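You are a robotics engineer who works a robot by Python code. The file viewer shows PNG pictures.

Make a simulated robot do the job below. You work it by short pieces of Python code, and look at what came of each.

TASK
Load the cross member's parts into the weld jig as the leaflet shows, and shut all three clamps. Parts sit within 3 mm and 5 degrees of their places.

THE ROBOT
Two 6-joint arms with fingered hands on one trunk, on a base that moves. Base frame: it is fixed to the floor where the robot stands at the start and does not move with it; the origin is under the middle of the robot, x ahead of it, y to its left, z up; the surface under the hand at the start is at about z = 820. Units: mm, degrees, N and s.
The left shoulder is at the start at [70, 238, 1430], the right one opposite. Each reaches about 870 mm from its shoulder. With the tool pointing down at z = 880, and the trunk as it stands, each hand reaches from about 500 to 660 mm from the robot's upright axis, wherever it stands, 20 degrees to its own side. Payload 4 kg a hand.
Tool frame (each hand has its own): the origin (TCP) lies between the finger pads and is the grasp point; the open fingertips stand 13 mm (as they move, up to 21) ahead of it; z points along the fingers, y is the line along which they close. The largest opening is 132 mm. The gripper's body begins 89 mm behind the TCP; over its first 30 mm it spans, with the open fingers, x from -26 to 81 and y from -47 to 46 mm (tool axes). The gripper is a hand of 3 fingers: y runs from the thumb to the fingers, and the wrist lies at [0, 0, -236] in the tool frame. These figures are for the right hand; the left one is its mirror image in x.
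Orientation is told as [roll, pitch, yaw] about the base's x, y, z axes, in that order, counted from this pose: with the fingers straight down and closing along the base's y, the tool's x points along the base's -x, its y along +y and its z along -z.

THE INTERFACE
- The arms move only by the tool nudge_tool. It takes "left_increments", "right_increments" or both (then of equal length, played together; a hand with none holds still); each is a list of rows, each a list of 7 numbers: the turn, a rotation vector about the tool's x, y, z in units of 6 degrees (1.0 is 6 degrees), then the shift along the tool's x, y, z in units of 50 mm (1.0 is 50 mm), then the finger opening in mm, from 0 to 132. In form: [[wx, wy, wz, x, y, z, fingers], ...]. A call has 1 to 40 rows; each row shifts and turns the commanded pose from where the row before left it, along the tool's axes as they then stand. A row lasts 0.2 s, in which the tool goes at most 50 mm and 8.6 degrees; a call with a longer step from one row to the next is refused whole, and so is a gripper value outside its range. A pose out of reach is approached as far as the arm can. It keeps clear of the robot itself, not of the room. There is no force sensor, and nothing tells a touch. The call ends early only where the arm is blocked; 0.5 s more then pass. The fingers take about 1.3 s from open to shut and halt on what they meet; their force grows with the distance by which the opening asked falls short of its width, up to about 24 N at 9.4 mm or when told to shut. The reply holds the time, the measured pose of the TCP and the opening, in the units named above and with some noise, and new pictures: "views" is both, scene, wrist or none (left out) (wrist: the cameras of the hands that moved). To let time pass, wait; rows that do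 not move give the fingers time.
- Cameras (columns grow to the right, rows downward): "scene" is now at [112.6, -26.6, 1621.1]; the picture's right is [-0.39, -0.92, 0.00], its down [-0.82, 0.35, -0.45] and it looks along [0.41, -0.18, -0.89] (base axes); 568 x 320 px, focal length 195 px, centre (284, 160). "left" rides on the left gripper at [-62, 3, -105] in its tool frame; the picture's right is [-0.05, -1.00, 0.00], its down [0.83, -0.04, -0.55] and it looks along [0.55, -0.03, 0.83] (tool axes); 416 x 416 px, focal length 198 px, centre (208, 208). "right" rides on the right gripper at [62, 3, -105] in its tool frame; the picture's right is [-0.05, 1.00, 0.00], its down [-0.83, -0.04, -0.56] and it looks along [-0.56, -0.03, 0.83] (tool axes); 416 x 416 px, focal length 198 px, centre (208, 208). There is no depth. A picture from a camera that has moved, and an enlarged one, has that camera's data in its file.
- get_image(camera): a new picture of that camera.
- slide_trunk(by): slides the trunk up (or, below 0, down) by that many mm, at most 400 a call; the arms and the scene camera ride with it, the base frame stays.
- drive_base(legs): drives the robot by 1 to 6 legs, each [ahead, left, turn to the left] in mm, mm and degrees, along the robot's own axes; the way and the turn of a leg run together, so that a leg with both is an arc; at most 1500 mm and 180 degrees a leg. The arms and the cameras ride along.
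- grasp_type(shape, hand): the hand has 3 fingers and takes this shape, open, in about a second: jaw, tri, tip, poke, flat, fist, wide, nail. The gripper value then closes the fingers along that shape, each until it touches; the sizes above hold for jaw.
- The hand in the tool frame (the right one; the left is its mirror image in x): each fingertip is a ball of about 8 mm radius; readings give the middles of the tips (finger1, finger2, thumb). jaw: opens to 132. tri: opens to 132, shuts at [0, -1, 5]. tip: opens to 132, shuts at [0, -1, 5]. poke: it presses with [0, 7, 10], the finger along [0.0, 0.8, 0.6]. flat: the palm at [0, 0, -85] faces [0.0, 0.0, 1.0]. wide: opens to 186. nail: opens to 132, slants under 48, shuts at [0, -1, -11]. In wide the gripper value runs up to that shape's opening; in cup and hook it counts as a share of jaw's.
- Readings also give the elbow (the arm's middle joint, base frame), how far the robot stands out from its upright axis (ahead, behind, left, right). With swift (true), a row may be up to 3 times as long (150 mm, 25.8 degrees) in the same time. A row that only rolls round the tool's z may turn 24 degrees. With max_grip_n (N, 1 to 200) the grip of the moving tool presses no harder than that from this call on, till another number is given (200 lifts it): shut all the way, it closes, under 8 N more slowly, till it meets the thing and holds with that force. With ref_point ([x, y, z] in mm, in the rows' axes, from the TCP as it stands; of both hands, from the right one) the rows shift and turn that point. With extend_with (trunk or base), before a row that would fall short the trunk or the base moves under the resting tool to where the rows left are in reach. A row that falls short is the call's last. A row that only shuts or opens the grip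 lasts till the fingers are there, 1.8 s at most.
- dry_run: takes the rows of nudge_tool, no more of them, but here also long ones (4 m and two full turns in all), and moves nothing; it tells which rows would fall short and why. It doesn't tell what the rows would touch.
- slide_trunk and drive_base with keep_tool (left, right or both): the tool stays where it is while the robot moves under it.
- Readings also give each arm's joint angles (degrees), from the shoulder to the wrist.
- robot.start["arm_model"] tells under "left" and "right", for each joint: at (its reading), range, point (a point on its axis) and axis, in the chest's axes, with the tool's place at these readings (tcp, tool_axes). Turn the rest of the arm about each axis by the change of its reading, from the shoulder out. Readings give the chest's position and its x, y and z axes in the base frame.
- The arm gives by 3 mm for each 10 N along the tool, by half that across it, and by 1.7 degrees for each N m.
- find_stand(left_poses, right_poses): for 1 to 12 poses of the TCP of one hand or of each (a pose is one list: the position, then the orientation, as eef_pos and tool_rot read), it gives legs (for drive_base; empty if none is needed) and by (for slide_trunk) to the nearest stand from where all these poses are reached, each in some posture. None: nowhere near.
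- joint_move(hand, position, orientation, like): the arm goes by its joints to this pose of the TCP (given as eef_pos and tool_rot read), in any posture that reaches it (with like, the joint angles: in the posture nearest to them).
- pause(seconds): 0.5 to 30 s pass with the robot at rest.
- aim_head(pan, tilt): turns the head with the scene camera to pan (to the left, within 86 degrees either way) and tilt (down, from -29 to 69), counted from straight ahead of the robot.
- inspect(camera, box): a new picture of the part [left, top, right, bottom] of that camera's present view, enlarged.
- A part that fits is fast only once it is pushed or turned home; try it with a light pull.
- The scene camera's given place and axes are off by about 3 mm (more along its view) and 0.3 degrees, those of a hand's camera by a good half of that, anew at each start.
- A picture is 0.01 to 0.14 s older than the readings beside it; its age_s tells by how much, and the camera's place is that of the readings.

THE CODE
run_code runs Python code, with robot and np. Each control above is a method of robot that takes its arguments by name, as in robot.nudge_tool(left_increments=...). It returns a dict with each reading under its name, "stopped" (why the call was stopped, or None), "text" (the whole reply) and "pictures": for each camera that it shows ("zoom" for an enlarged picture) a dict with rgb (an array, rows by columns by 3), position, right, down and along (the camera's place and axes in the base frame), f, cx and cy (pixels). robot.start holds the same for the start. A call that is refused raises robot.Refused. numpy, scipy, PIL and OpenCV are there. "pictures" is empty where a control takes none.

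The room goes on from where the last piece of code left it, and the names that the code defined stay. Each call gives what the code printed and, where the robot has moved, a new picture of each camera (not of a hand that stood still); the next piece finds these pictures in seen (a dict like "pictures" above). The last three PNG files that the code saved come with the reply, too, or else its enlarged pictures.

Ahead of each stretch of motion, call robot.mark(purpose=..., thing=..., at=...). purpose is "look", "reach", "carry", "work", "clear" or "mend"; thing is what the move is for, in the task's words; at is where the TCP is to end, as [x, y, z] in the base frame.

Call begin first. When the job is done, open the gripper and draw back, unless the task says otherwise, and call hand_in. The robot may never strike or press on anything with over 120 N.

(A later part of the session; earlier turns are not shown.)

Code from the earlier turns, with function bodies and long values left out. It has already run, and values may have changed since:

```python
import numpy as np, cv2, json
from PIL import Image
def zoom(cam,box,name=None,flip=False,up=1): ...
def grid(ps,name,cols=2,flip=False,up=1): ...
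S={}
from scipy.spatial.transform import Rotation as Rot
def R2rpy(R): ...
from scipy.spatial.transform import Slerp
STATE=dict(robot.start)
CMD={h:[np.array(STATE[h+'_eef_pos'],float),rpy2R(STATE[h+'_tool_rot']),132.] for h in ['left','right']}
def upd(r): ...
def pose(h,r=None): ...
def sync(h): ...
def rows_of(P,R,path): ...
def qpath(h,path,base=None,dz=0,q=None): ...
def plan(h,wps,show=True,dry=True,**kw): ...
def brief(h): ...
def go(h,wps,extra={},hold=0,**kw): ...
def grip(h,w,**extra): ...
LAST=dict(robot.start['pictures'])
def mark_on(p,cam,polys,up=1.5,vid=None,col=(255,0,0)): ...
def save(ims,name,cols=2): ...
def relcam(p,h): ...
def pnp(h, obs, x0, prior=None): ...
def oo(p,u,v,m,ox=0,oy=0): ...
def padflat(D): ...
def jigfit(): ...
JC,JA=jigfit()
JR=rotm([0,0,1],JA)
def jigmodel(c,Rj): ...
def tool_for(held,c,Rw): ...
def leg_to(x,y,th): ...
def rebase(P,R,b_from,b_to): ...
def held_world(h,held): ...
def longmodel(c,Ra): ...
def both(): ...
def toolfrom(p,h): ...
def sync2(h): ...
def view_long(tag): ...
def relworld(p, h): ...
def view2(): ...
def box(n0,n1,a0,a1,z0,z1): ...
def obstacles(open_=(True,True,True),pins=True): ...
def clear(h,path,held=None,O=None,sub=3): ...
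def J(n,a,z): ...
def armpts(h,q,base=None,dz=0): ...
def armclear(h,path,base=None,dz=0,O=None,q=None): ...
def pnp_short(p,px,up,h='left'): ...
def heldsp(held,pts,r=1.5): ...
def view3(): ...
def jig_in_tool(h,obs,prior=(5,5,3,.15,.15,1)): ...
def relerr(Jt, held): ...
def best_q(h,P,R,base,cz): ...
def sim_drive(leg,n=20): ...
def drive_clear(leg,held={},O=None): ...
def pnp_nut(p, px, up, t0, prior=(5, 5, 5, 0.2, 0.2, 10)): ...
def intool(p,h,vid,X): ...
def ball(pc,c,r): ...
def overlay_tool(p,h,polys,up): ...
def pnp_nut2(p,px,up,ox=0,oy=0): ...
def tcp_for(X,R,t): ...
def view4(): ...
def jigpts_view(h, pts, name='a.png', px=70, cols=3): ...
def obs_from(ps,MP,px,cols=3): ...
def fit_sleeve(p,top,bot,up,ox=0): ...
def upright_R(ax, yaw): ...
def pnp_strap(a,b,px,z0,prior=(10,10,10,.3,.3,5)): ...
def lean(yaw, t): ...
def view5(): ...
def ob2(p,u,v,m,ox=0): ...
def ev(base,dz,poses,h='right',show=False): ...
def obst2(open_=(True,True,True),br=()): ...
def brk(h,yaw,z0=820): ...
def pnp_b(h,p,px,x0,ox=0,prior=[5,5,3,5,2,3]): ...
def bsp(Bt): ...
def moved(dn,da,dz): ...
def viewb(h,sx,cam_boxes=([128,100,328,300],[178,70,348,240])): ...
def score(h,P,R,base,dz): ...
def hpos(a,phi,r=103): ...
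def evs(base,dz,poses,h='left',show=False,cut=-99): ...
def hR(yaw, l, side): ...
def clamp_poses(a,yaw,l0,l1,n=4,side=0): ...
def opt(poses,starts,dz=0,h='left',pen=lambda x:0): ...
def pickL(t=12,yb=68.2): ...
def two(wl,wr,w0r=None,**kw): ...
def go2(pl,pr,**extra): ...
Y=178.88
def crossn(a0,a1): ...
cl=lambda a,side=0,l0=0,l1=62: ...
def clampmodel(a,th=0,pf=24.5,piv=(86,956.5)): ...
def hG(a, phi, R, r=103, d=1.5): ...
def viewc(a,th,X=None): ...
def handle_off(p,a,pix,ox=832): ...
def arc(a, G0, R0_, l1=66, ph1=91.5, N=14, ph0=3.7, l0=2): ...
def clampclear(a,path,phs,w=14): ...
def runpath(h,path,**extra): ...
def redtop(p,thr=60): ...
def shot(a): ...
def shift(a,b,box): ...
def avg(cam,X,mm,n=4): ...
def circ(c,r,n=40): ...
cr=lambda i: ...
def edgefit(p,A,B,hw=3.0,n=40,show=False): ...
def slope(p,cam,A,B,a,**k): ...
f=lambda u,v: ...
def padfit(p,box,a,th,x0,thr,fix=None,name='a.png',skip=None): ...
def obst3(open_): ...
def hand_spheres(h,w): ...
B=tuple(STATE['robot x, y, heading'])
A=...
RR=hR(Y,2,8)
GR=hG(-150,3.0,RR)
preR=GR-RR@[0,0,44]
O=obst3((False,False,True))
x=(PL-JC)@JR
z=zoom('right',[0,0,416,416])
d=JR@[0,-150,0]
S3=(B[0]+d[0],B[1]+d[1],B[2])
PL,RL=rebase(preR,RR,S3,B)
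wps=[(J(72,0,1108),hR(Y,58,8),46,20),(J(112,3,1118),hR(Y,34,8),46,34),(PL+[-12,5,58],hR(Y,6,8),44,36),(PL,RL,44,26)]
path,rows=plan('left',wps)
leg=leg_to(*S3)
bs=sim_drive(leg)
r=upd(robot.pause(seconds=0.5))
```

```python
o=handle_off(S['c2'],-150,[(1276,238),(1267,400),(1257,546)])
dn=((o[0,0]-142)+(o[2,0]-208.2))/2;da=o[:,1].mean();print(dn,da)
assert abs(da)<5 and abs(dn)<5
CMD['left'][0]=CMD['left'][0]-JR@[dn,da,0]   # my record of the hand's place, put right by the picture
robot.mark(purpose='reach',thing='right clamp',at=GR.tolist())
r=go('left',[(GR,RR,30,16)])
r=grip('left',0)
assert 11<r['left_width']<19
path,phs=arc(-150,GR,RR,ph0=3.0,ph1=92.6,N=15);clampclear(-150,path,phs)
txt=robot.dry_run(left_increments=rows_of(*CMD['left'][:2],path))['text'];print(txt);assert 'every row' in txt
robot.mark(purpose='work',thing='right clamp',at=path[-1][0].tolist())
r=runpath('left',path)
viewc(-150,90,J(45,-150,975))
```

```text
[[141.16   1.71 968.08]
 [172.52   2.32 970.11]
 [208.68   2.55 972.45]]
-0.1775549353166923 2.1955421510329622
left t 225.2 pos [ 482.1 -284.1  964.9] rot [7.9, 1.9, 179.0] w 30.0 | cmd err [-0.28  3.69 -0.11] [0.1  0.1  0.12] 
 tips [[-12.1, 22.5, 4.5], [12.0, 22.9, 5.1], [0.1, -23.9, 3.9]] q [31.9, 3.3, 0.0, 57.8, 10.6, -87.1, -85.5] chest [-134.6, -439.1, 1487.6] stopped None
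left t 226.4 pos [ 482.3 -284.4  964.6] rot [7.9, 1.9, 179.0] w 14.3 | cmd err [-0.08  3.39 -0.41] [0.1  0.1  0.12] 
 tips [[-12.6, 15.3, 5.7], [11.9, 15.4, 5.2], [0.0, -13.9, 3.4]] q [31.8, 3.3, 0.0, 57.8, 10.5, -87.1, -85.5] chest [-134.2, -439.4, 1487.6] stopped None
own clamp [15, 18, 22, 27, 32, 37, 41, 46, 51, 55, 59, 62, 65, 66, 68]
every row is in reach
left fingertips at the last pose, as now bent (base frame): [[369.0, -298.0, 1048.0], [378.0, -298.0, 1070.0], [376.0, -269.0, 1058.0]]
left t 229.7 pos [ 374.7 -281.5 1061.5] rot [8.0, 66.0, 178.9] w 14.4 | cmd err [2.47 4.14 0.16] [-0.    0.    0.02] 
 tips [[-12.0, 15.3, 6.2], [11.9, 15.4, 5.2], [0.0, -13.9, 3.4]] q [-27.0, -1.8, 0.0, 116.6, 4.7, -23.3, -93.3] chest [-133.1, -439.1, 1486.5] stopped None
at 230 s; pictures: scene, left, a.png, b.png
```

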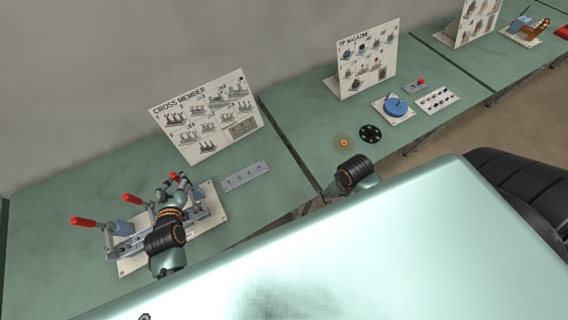

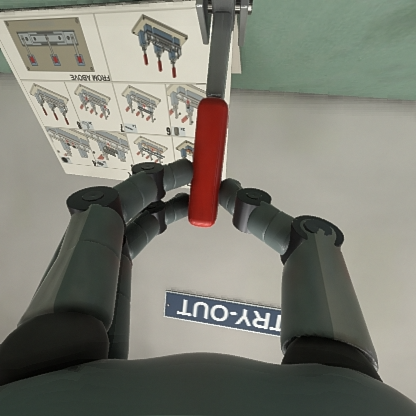

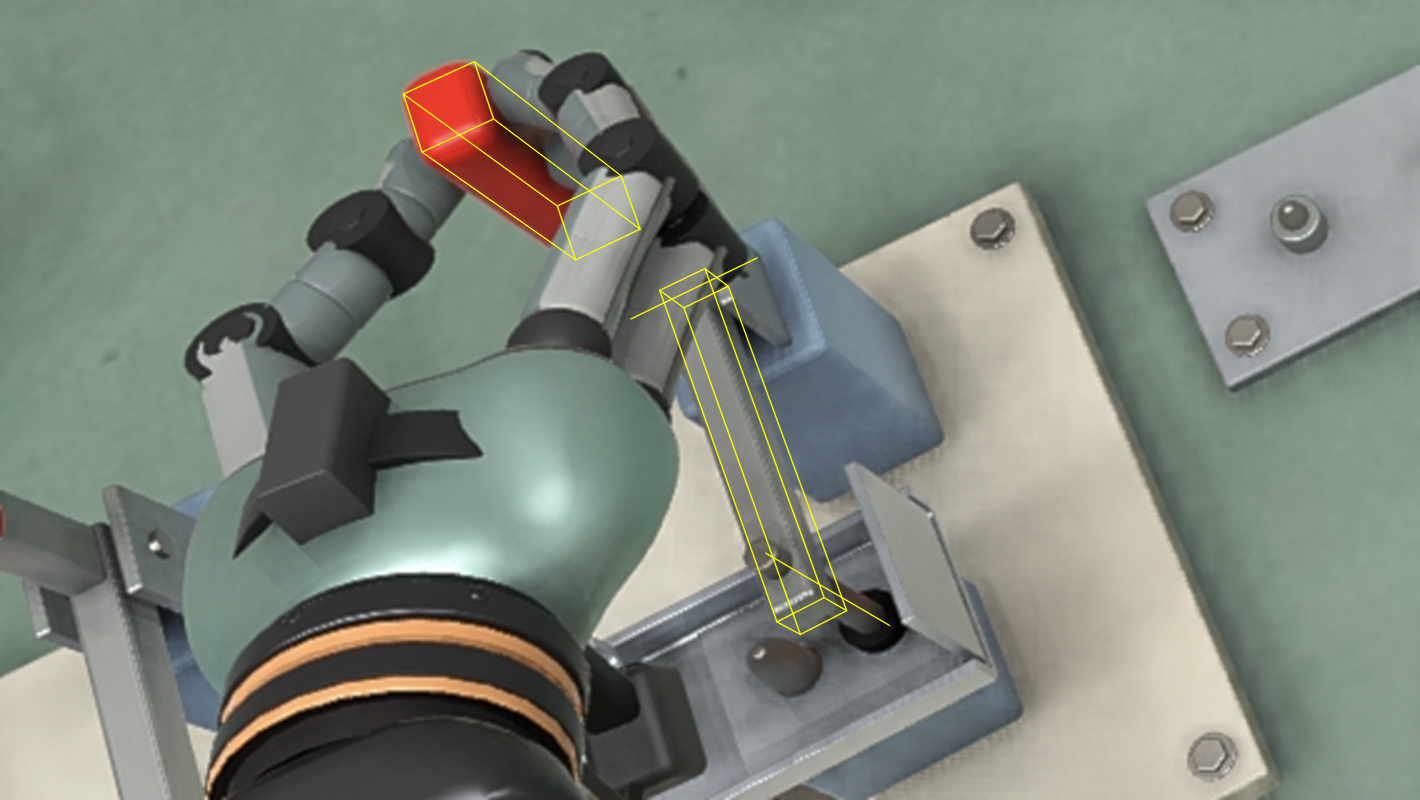

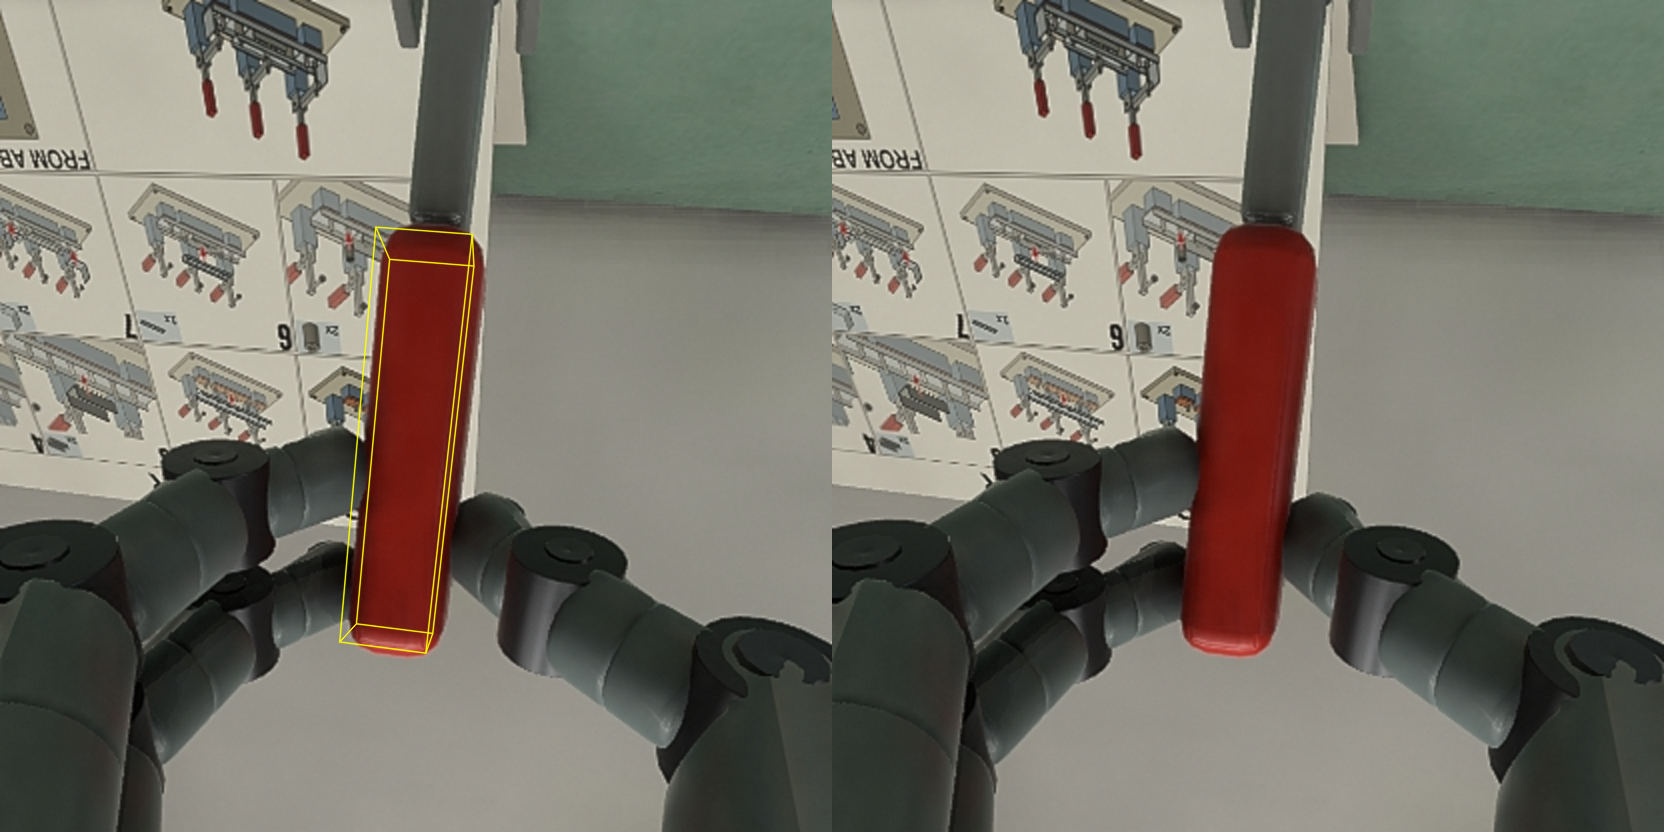

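```python
O=obst3((False,False,False))
P,R,w=CMD['left']
wps=[(P-R@[0,0,30],hR(Y,60,8),46,20),(J(-20,-130,1058),hR(Y,34,6),46,34),(J(-125,-85,1000),hR(Y,8,0),50,34)]
CMD['left'][2]=44
path,rows=plan('left',wps);clear('left',path,O=O);clear('left',path[-1:]*1,O=O) if False else None;CMD['left'][2]=0
```

```text
[ 368. -285. 1063.] [  8.  65. 179.] 44 ([-27.0, -3.0, 0.0, 118.0, 5.0, -26.0, -96.0], 20)
[ 355. -283. 1068.] [  8.  62. 179.] 45 ([-29.0, -4.0, 0.0, 122.0, 5.0, -31.0, -95.0], 19)
[ 336. -279. 1070.] [  8.  56. 179.] 46 ([-30.0, -3.0, 0.0, 126.0, 3.0, -40.0, -93.0], 18)
[ 316. -274. 1067.] [  7.  49. 179.] 46 ([-31.0, -3.0, 0.0, 130.0, 2.0, -50.0, -91.0], 14)
[ 296. -269. 1063.] [  7.  42. 179.] 46 ([-30.0, -3.0, 0.0, 133.0, 2.0, -61.0, -89.0], 11)
[ 275. -263. 1056.] [  6.  35. 179.] 46 ([-30.0, -1.0, 0.0, 135.0, 2.0, -70.0, -87.0], 9)
[ 250. -253. 1045.] [  5.  28. 179.] 47 ([-30.0, 1.0, 0.0, 136.0, 2.0, -78.0, -84.0], 8)
[ 223. -241. 1030.] [  3.  21. 179.] 48 ([-30.0, 3.0, 0.0, 136.0, 3.0, -84.0, -82.0], 8)
[ 196. -229. 1015.] [  1.  15. 179.] 49 ([-31.0, 5.0, 0.0, 135.0, 4.0, -89.0, -80.0], 9)
[ 177. -220. 1004.] [  0.  10. 179.] 50 ([-31.0, 7.0, 0.0, 134.0, 5.0, -93.0, -79.0], 10)
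[ 170. -217. 1000.] [ -0.   8. 179.] 50 ([-32.0, 8.0, 0.0, 133.0, 5.0, -94.0, -79.0], 11)
every row is in reach
left fingertips at the last pose, as now bent (base frame): [[158.0, -228.0, 991.0], [181.0, -228.0, 996.0], [170.0, -199.0, 996.0]]
clear [('handle2', (12.2, 1)), ('arm2', (65.0, 7)), ('plate2', (76.3, 0)), ('handle1', (79.5, 0)), ('brR', (86.8, 7)), ('strap', (91.8, 7))]
at 230 s; pictures: scene
```

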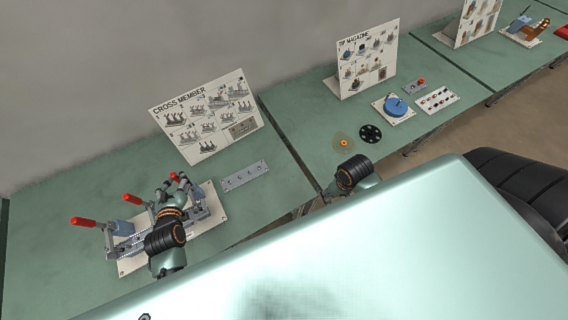

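```python
wps=[(P-R@[0,0,30],hR(Y,59,8),46,20),(J(-15,-128,1046),hR(Y,28,6),48,34),(J(-135,-80,992),hR(Y,4,0),56,34)]
CMD['left'][2]=44
path,rows=plan('left',wps,show=False);clear('left',path,O=O);print([round(q[3]) for q in qpath('left',path)]);CMD['left'][2]=0
robot.mark(purpose='clear',thing='right clamp',at=wps[-1][0].tolist())
r=grip('left',44)
r=go('left',wps)
LAST['scene']=robot.get_image(camera='scene')['pictures']['scene']
p=zoom('scene',[60,160,240,290]);grid([p],'a.png',cols=1,up=2.5)
p1=zoom('left',[0,100,416,416]);Image.fromarray(cv2.resize(p1['rgb'][::-1,::-1],None,fx=2.5,fy=2.5,interpolation=cv2.INTER_CUBIC)).save('b.png')
```

```text
every row is in reach
left fingertips at the last pose, as now bent (base frame): [[147.0, -222.0, 984.0], [171.0, -223.0, 987.0], [160.0, -194.0, 988.0]]
clear [('handle2', (12.2, 1)), ('arm2', (55.3, 7)), ('plate2', (76.3, 0)), ('brR', (78.3, 8)), ('handle1', (79.5, 0)), ('strap', (82.6, 8))]
[118, 122, 126, 129, 131, 132, 132, 133, 133, 132, 132, 131]
left t 231.6 pos [ 371.5 -282.1 1058.3] rot [8.0, 65.7, 179.0] w 44.0 | cmd err [-0.73  3.54 -3.04] [0.01 0.3  0.12] 
 tips [[-12.4, 30.2, 5.0], [11.2, 29.9, 4.9], [-0.8, -31.7, 3.4]] q [-27.0, -1.8, 0.0, 116.5, 4.9, -23.5, -93.5] chest [-136.7, -438.9, 1487.2] stopped None
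left t 234.4 pos [ 159.5 -207.1  991.2] rot [-0.1, 4.2, 179.0] w 55.6 | cmd err [-0.53  4.52 -0.8 ] [ 0.1  -0.2   0.13] 
 tips [[-11.8, 36.3, 4.8], [12.1, 35.6, 4.7], [-0.1, -37.7, 4.2]] q [-31.4, 12.7, 0.0, 131.7, 9.8, -95.4, -74.9] chest [-136.9, -438.7, 1487.2] stopped None
at 234 s; pictures: scene, left, a.png, b.png
```

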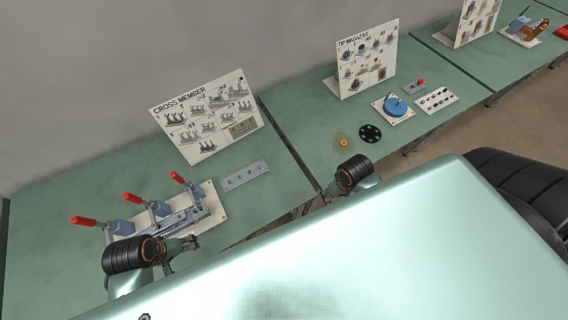

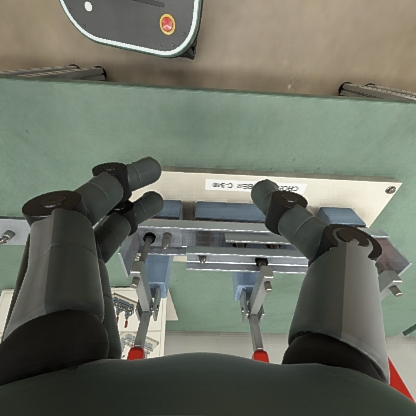

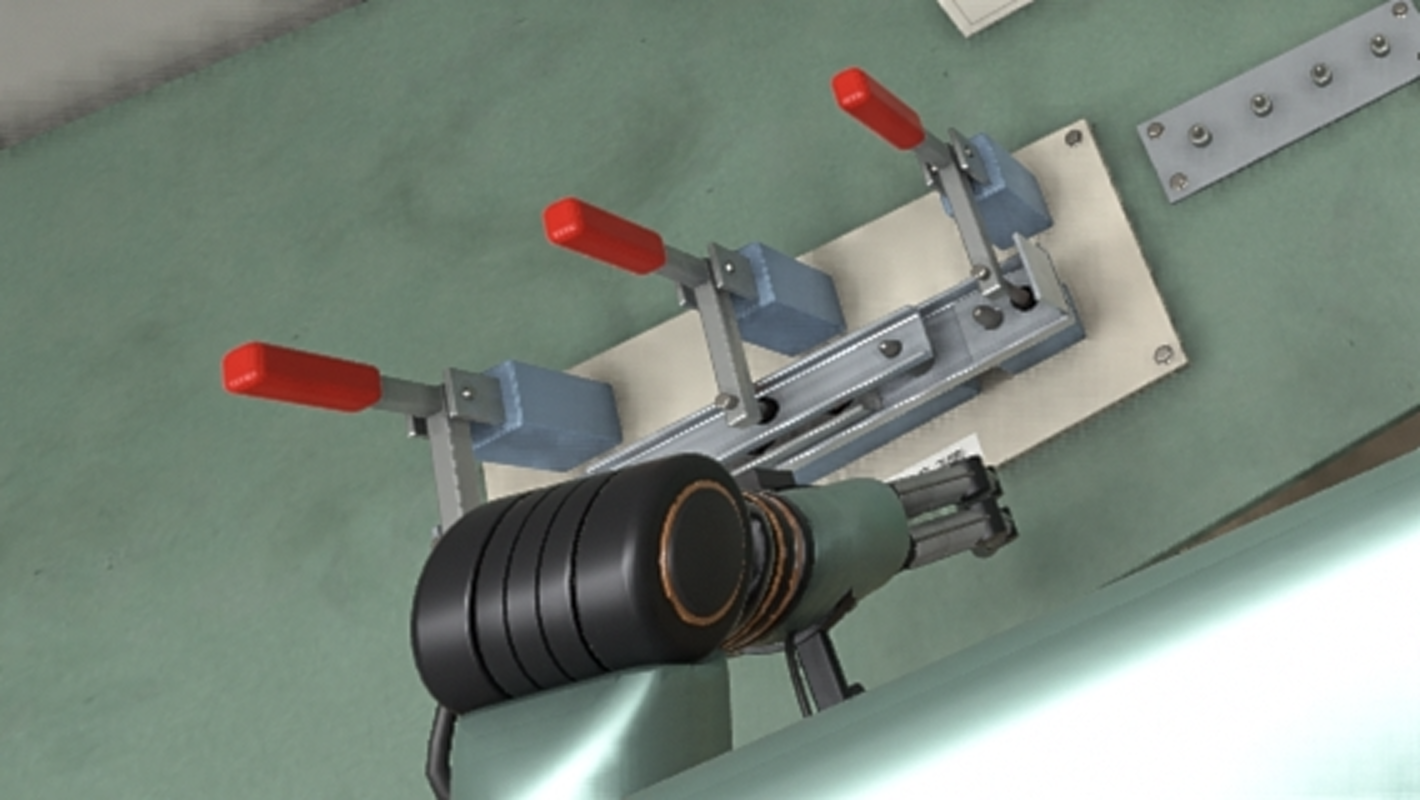

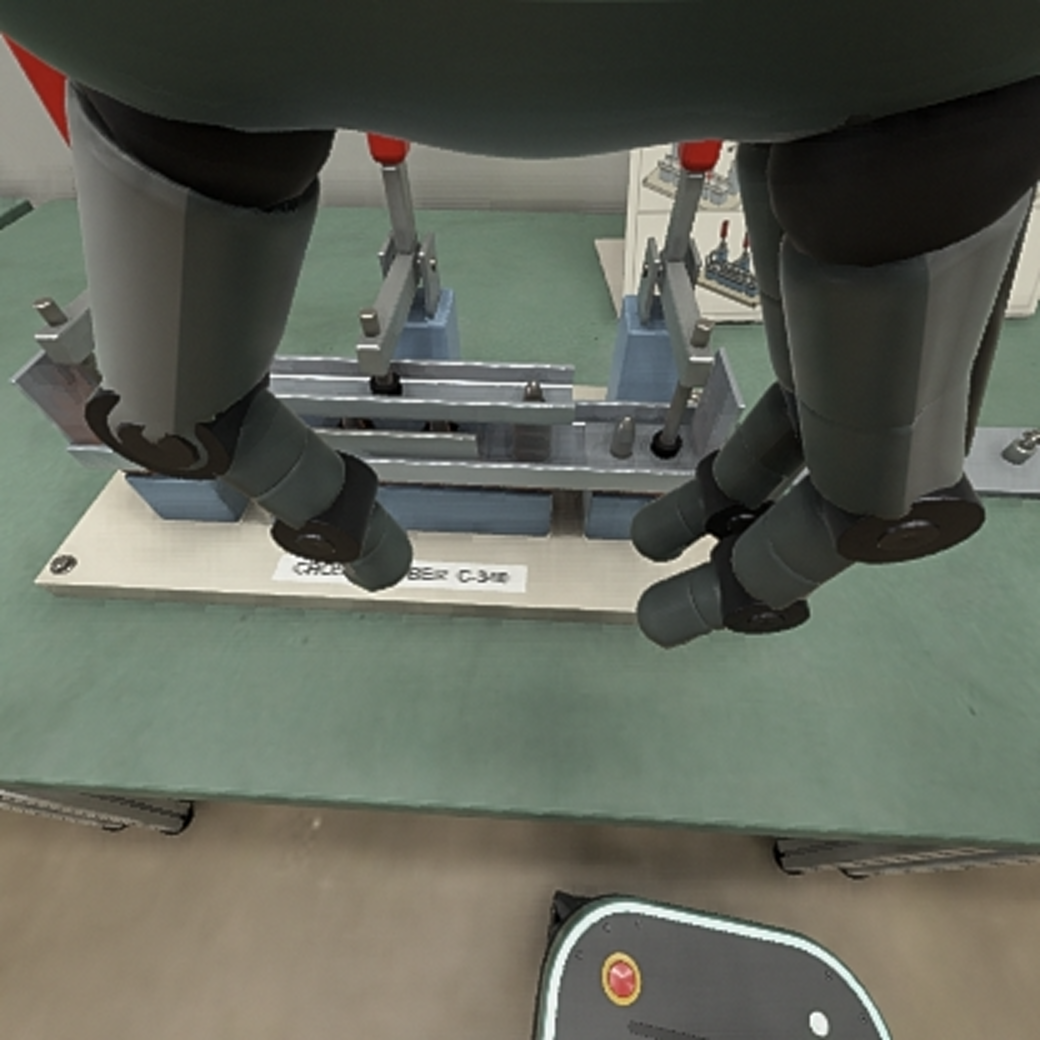

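```python
def rect(n0,n1,a0,a1,z): return np.array([J(n0,a0,z),J(n1,a0,z),J(n1,a1,z),J(n0,a1,z),J(n0,a0,z)])
polys=[rect(-28,28,-170,170,907.7),rect(-17,17,-95,95,938.5),rect(-23,23,167,170,947.7),rect(-23,23,-170,-167,947.7)]
cm=sum([clampmodel(a,90,24.5 if a else 57.5)[:6] for a in (150,0,-150)],[])
p=zoom('scene',[62,160,232,255]);save([mark_on(p,'scene',polys+cm,up=2.5,col=(255,255,0))],'a.png',1)
pl1=zoom('left',[110,190,230,310]);pl2=zoom('left',[195,190,315,310]);pl3=zoom('left',[316,210,416,310])
f=lambda im:np.ascontiguousarray(im[::-1,::-1])
save([f(cv2.resize(q['rgb'],None,fx=1.5,fy=1.5,interpolation=cv2.INTER_CUBIC)) for q in (pl3,pl2,pl1)]+[f(mark_on(q,'left',polys,up=1.5,col=(255,255,0))) for q in (pl3,pl2,pl1)],'b.png',3)
print(STATE['left_width'],STATE['right_width'],pose('left')[0],pose('right')[0])
```

```text
55.6 30.0 [ 159.5 -207.1  991.2] [  56.3 -740.4  974.2]
at 234 s; pictures: a.png, b.png
```

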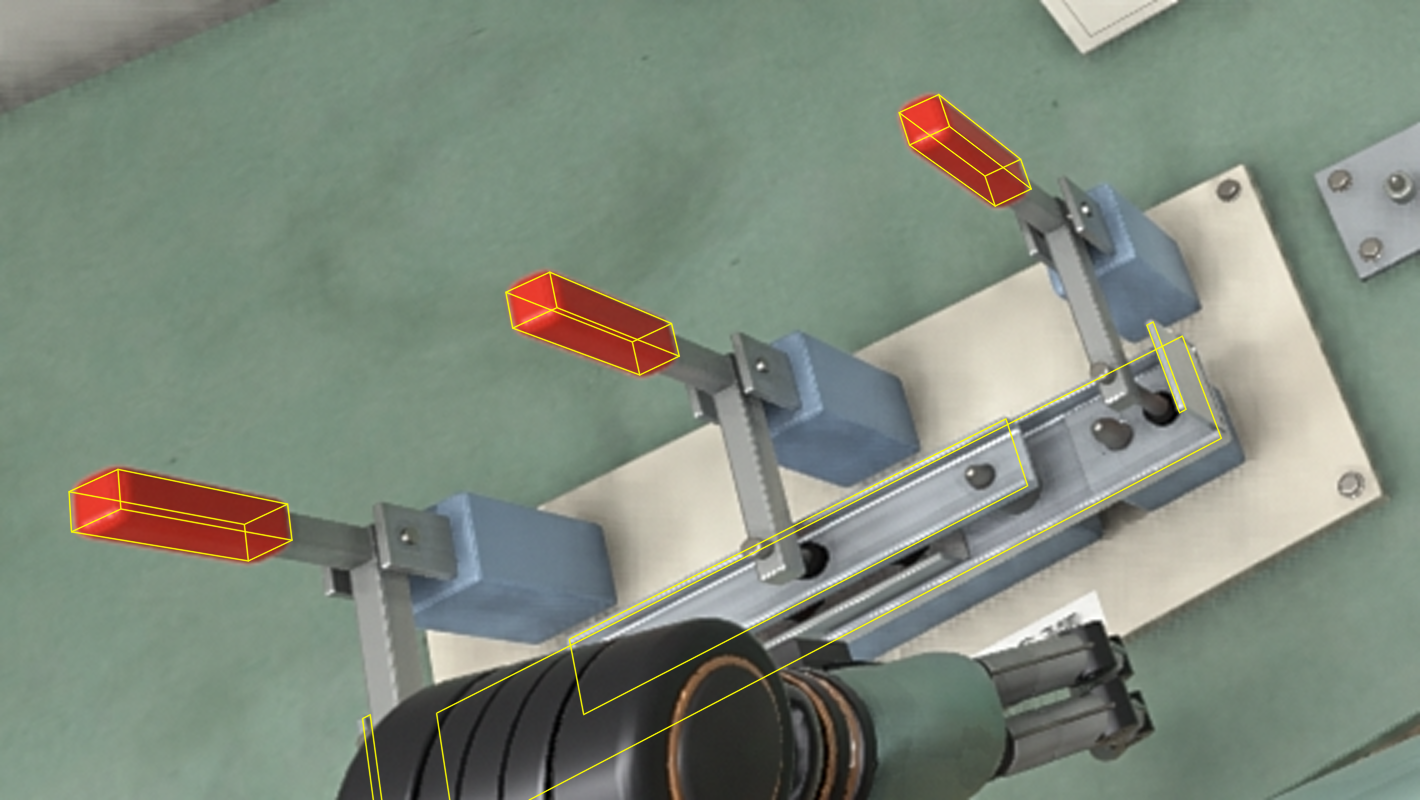

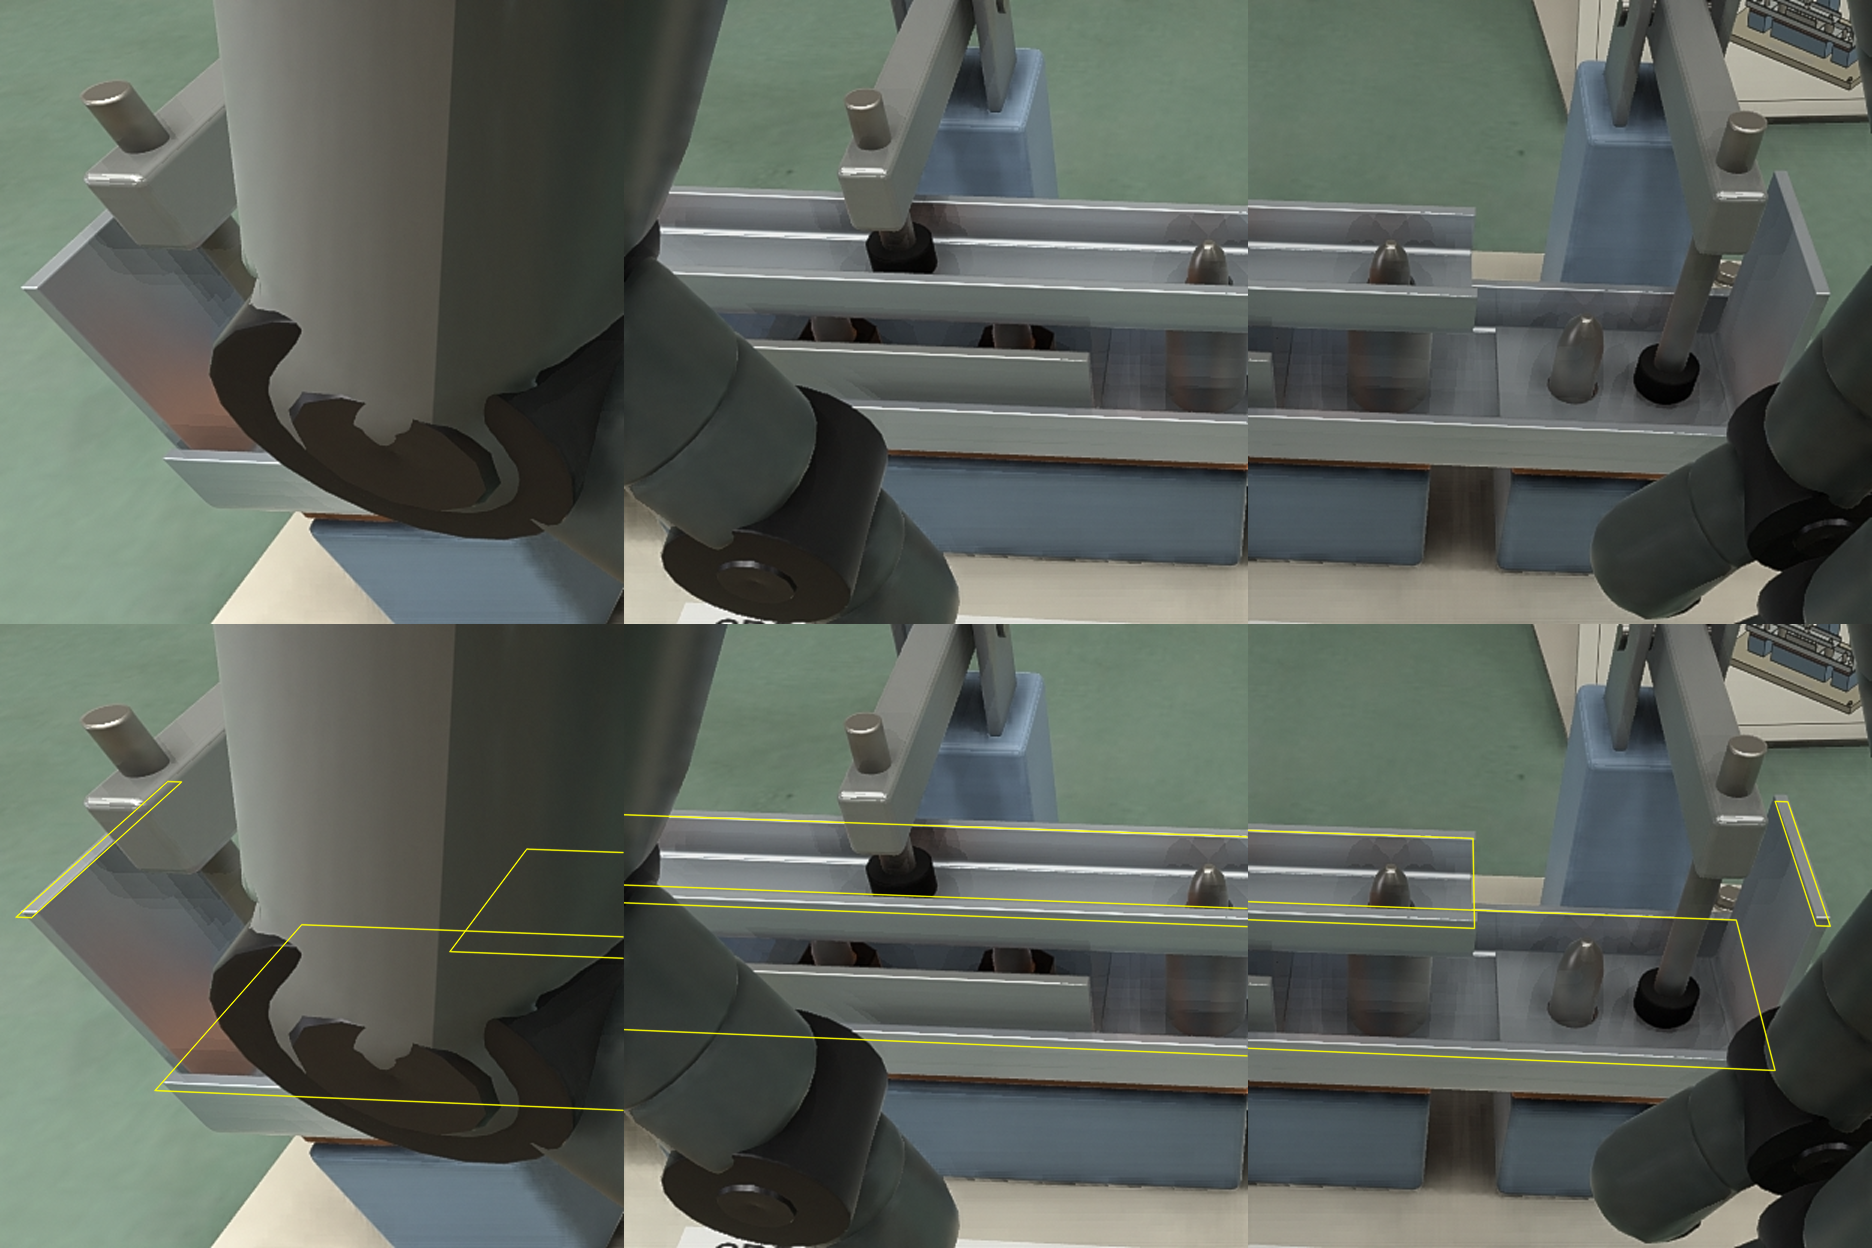

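Request:
hand_in()

```text
Handed in.
```

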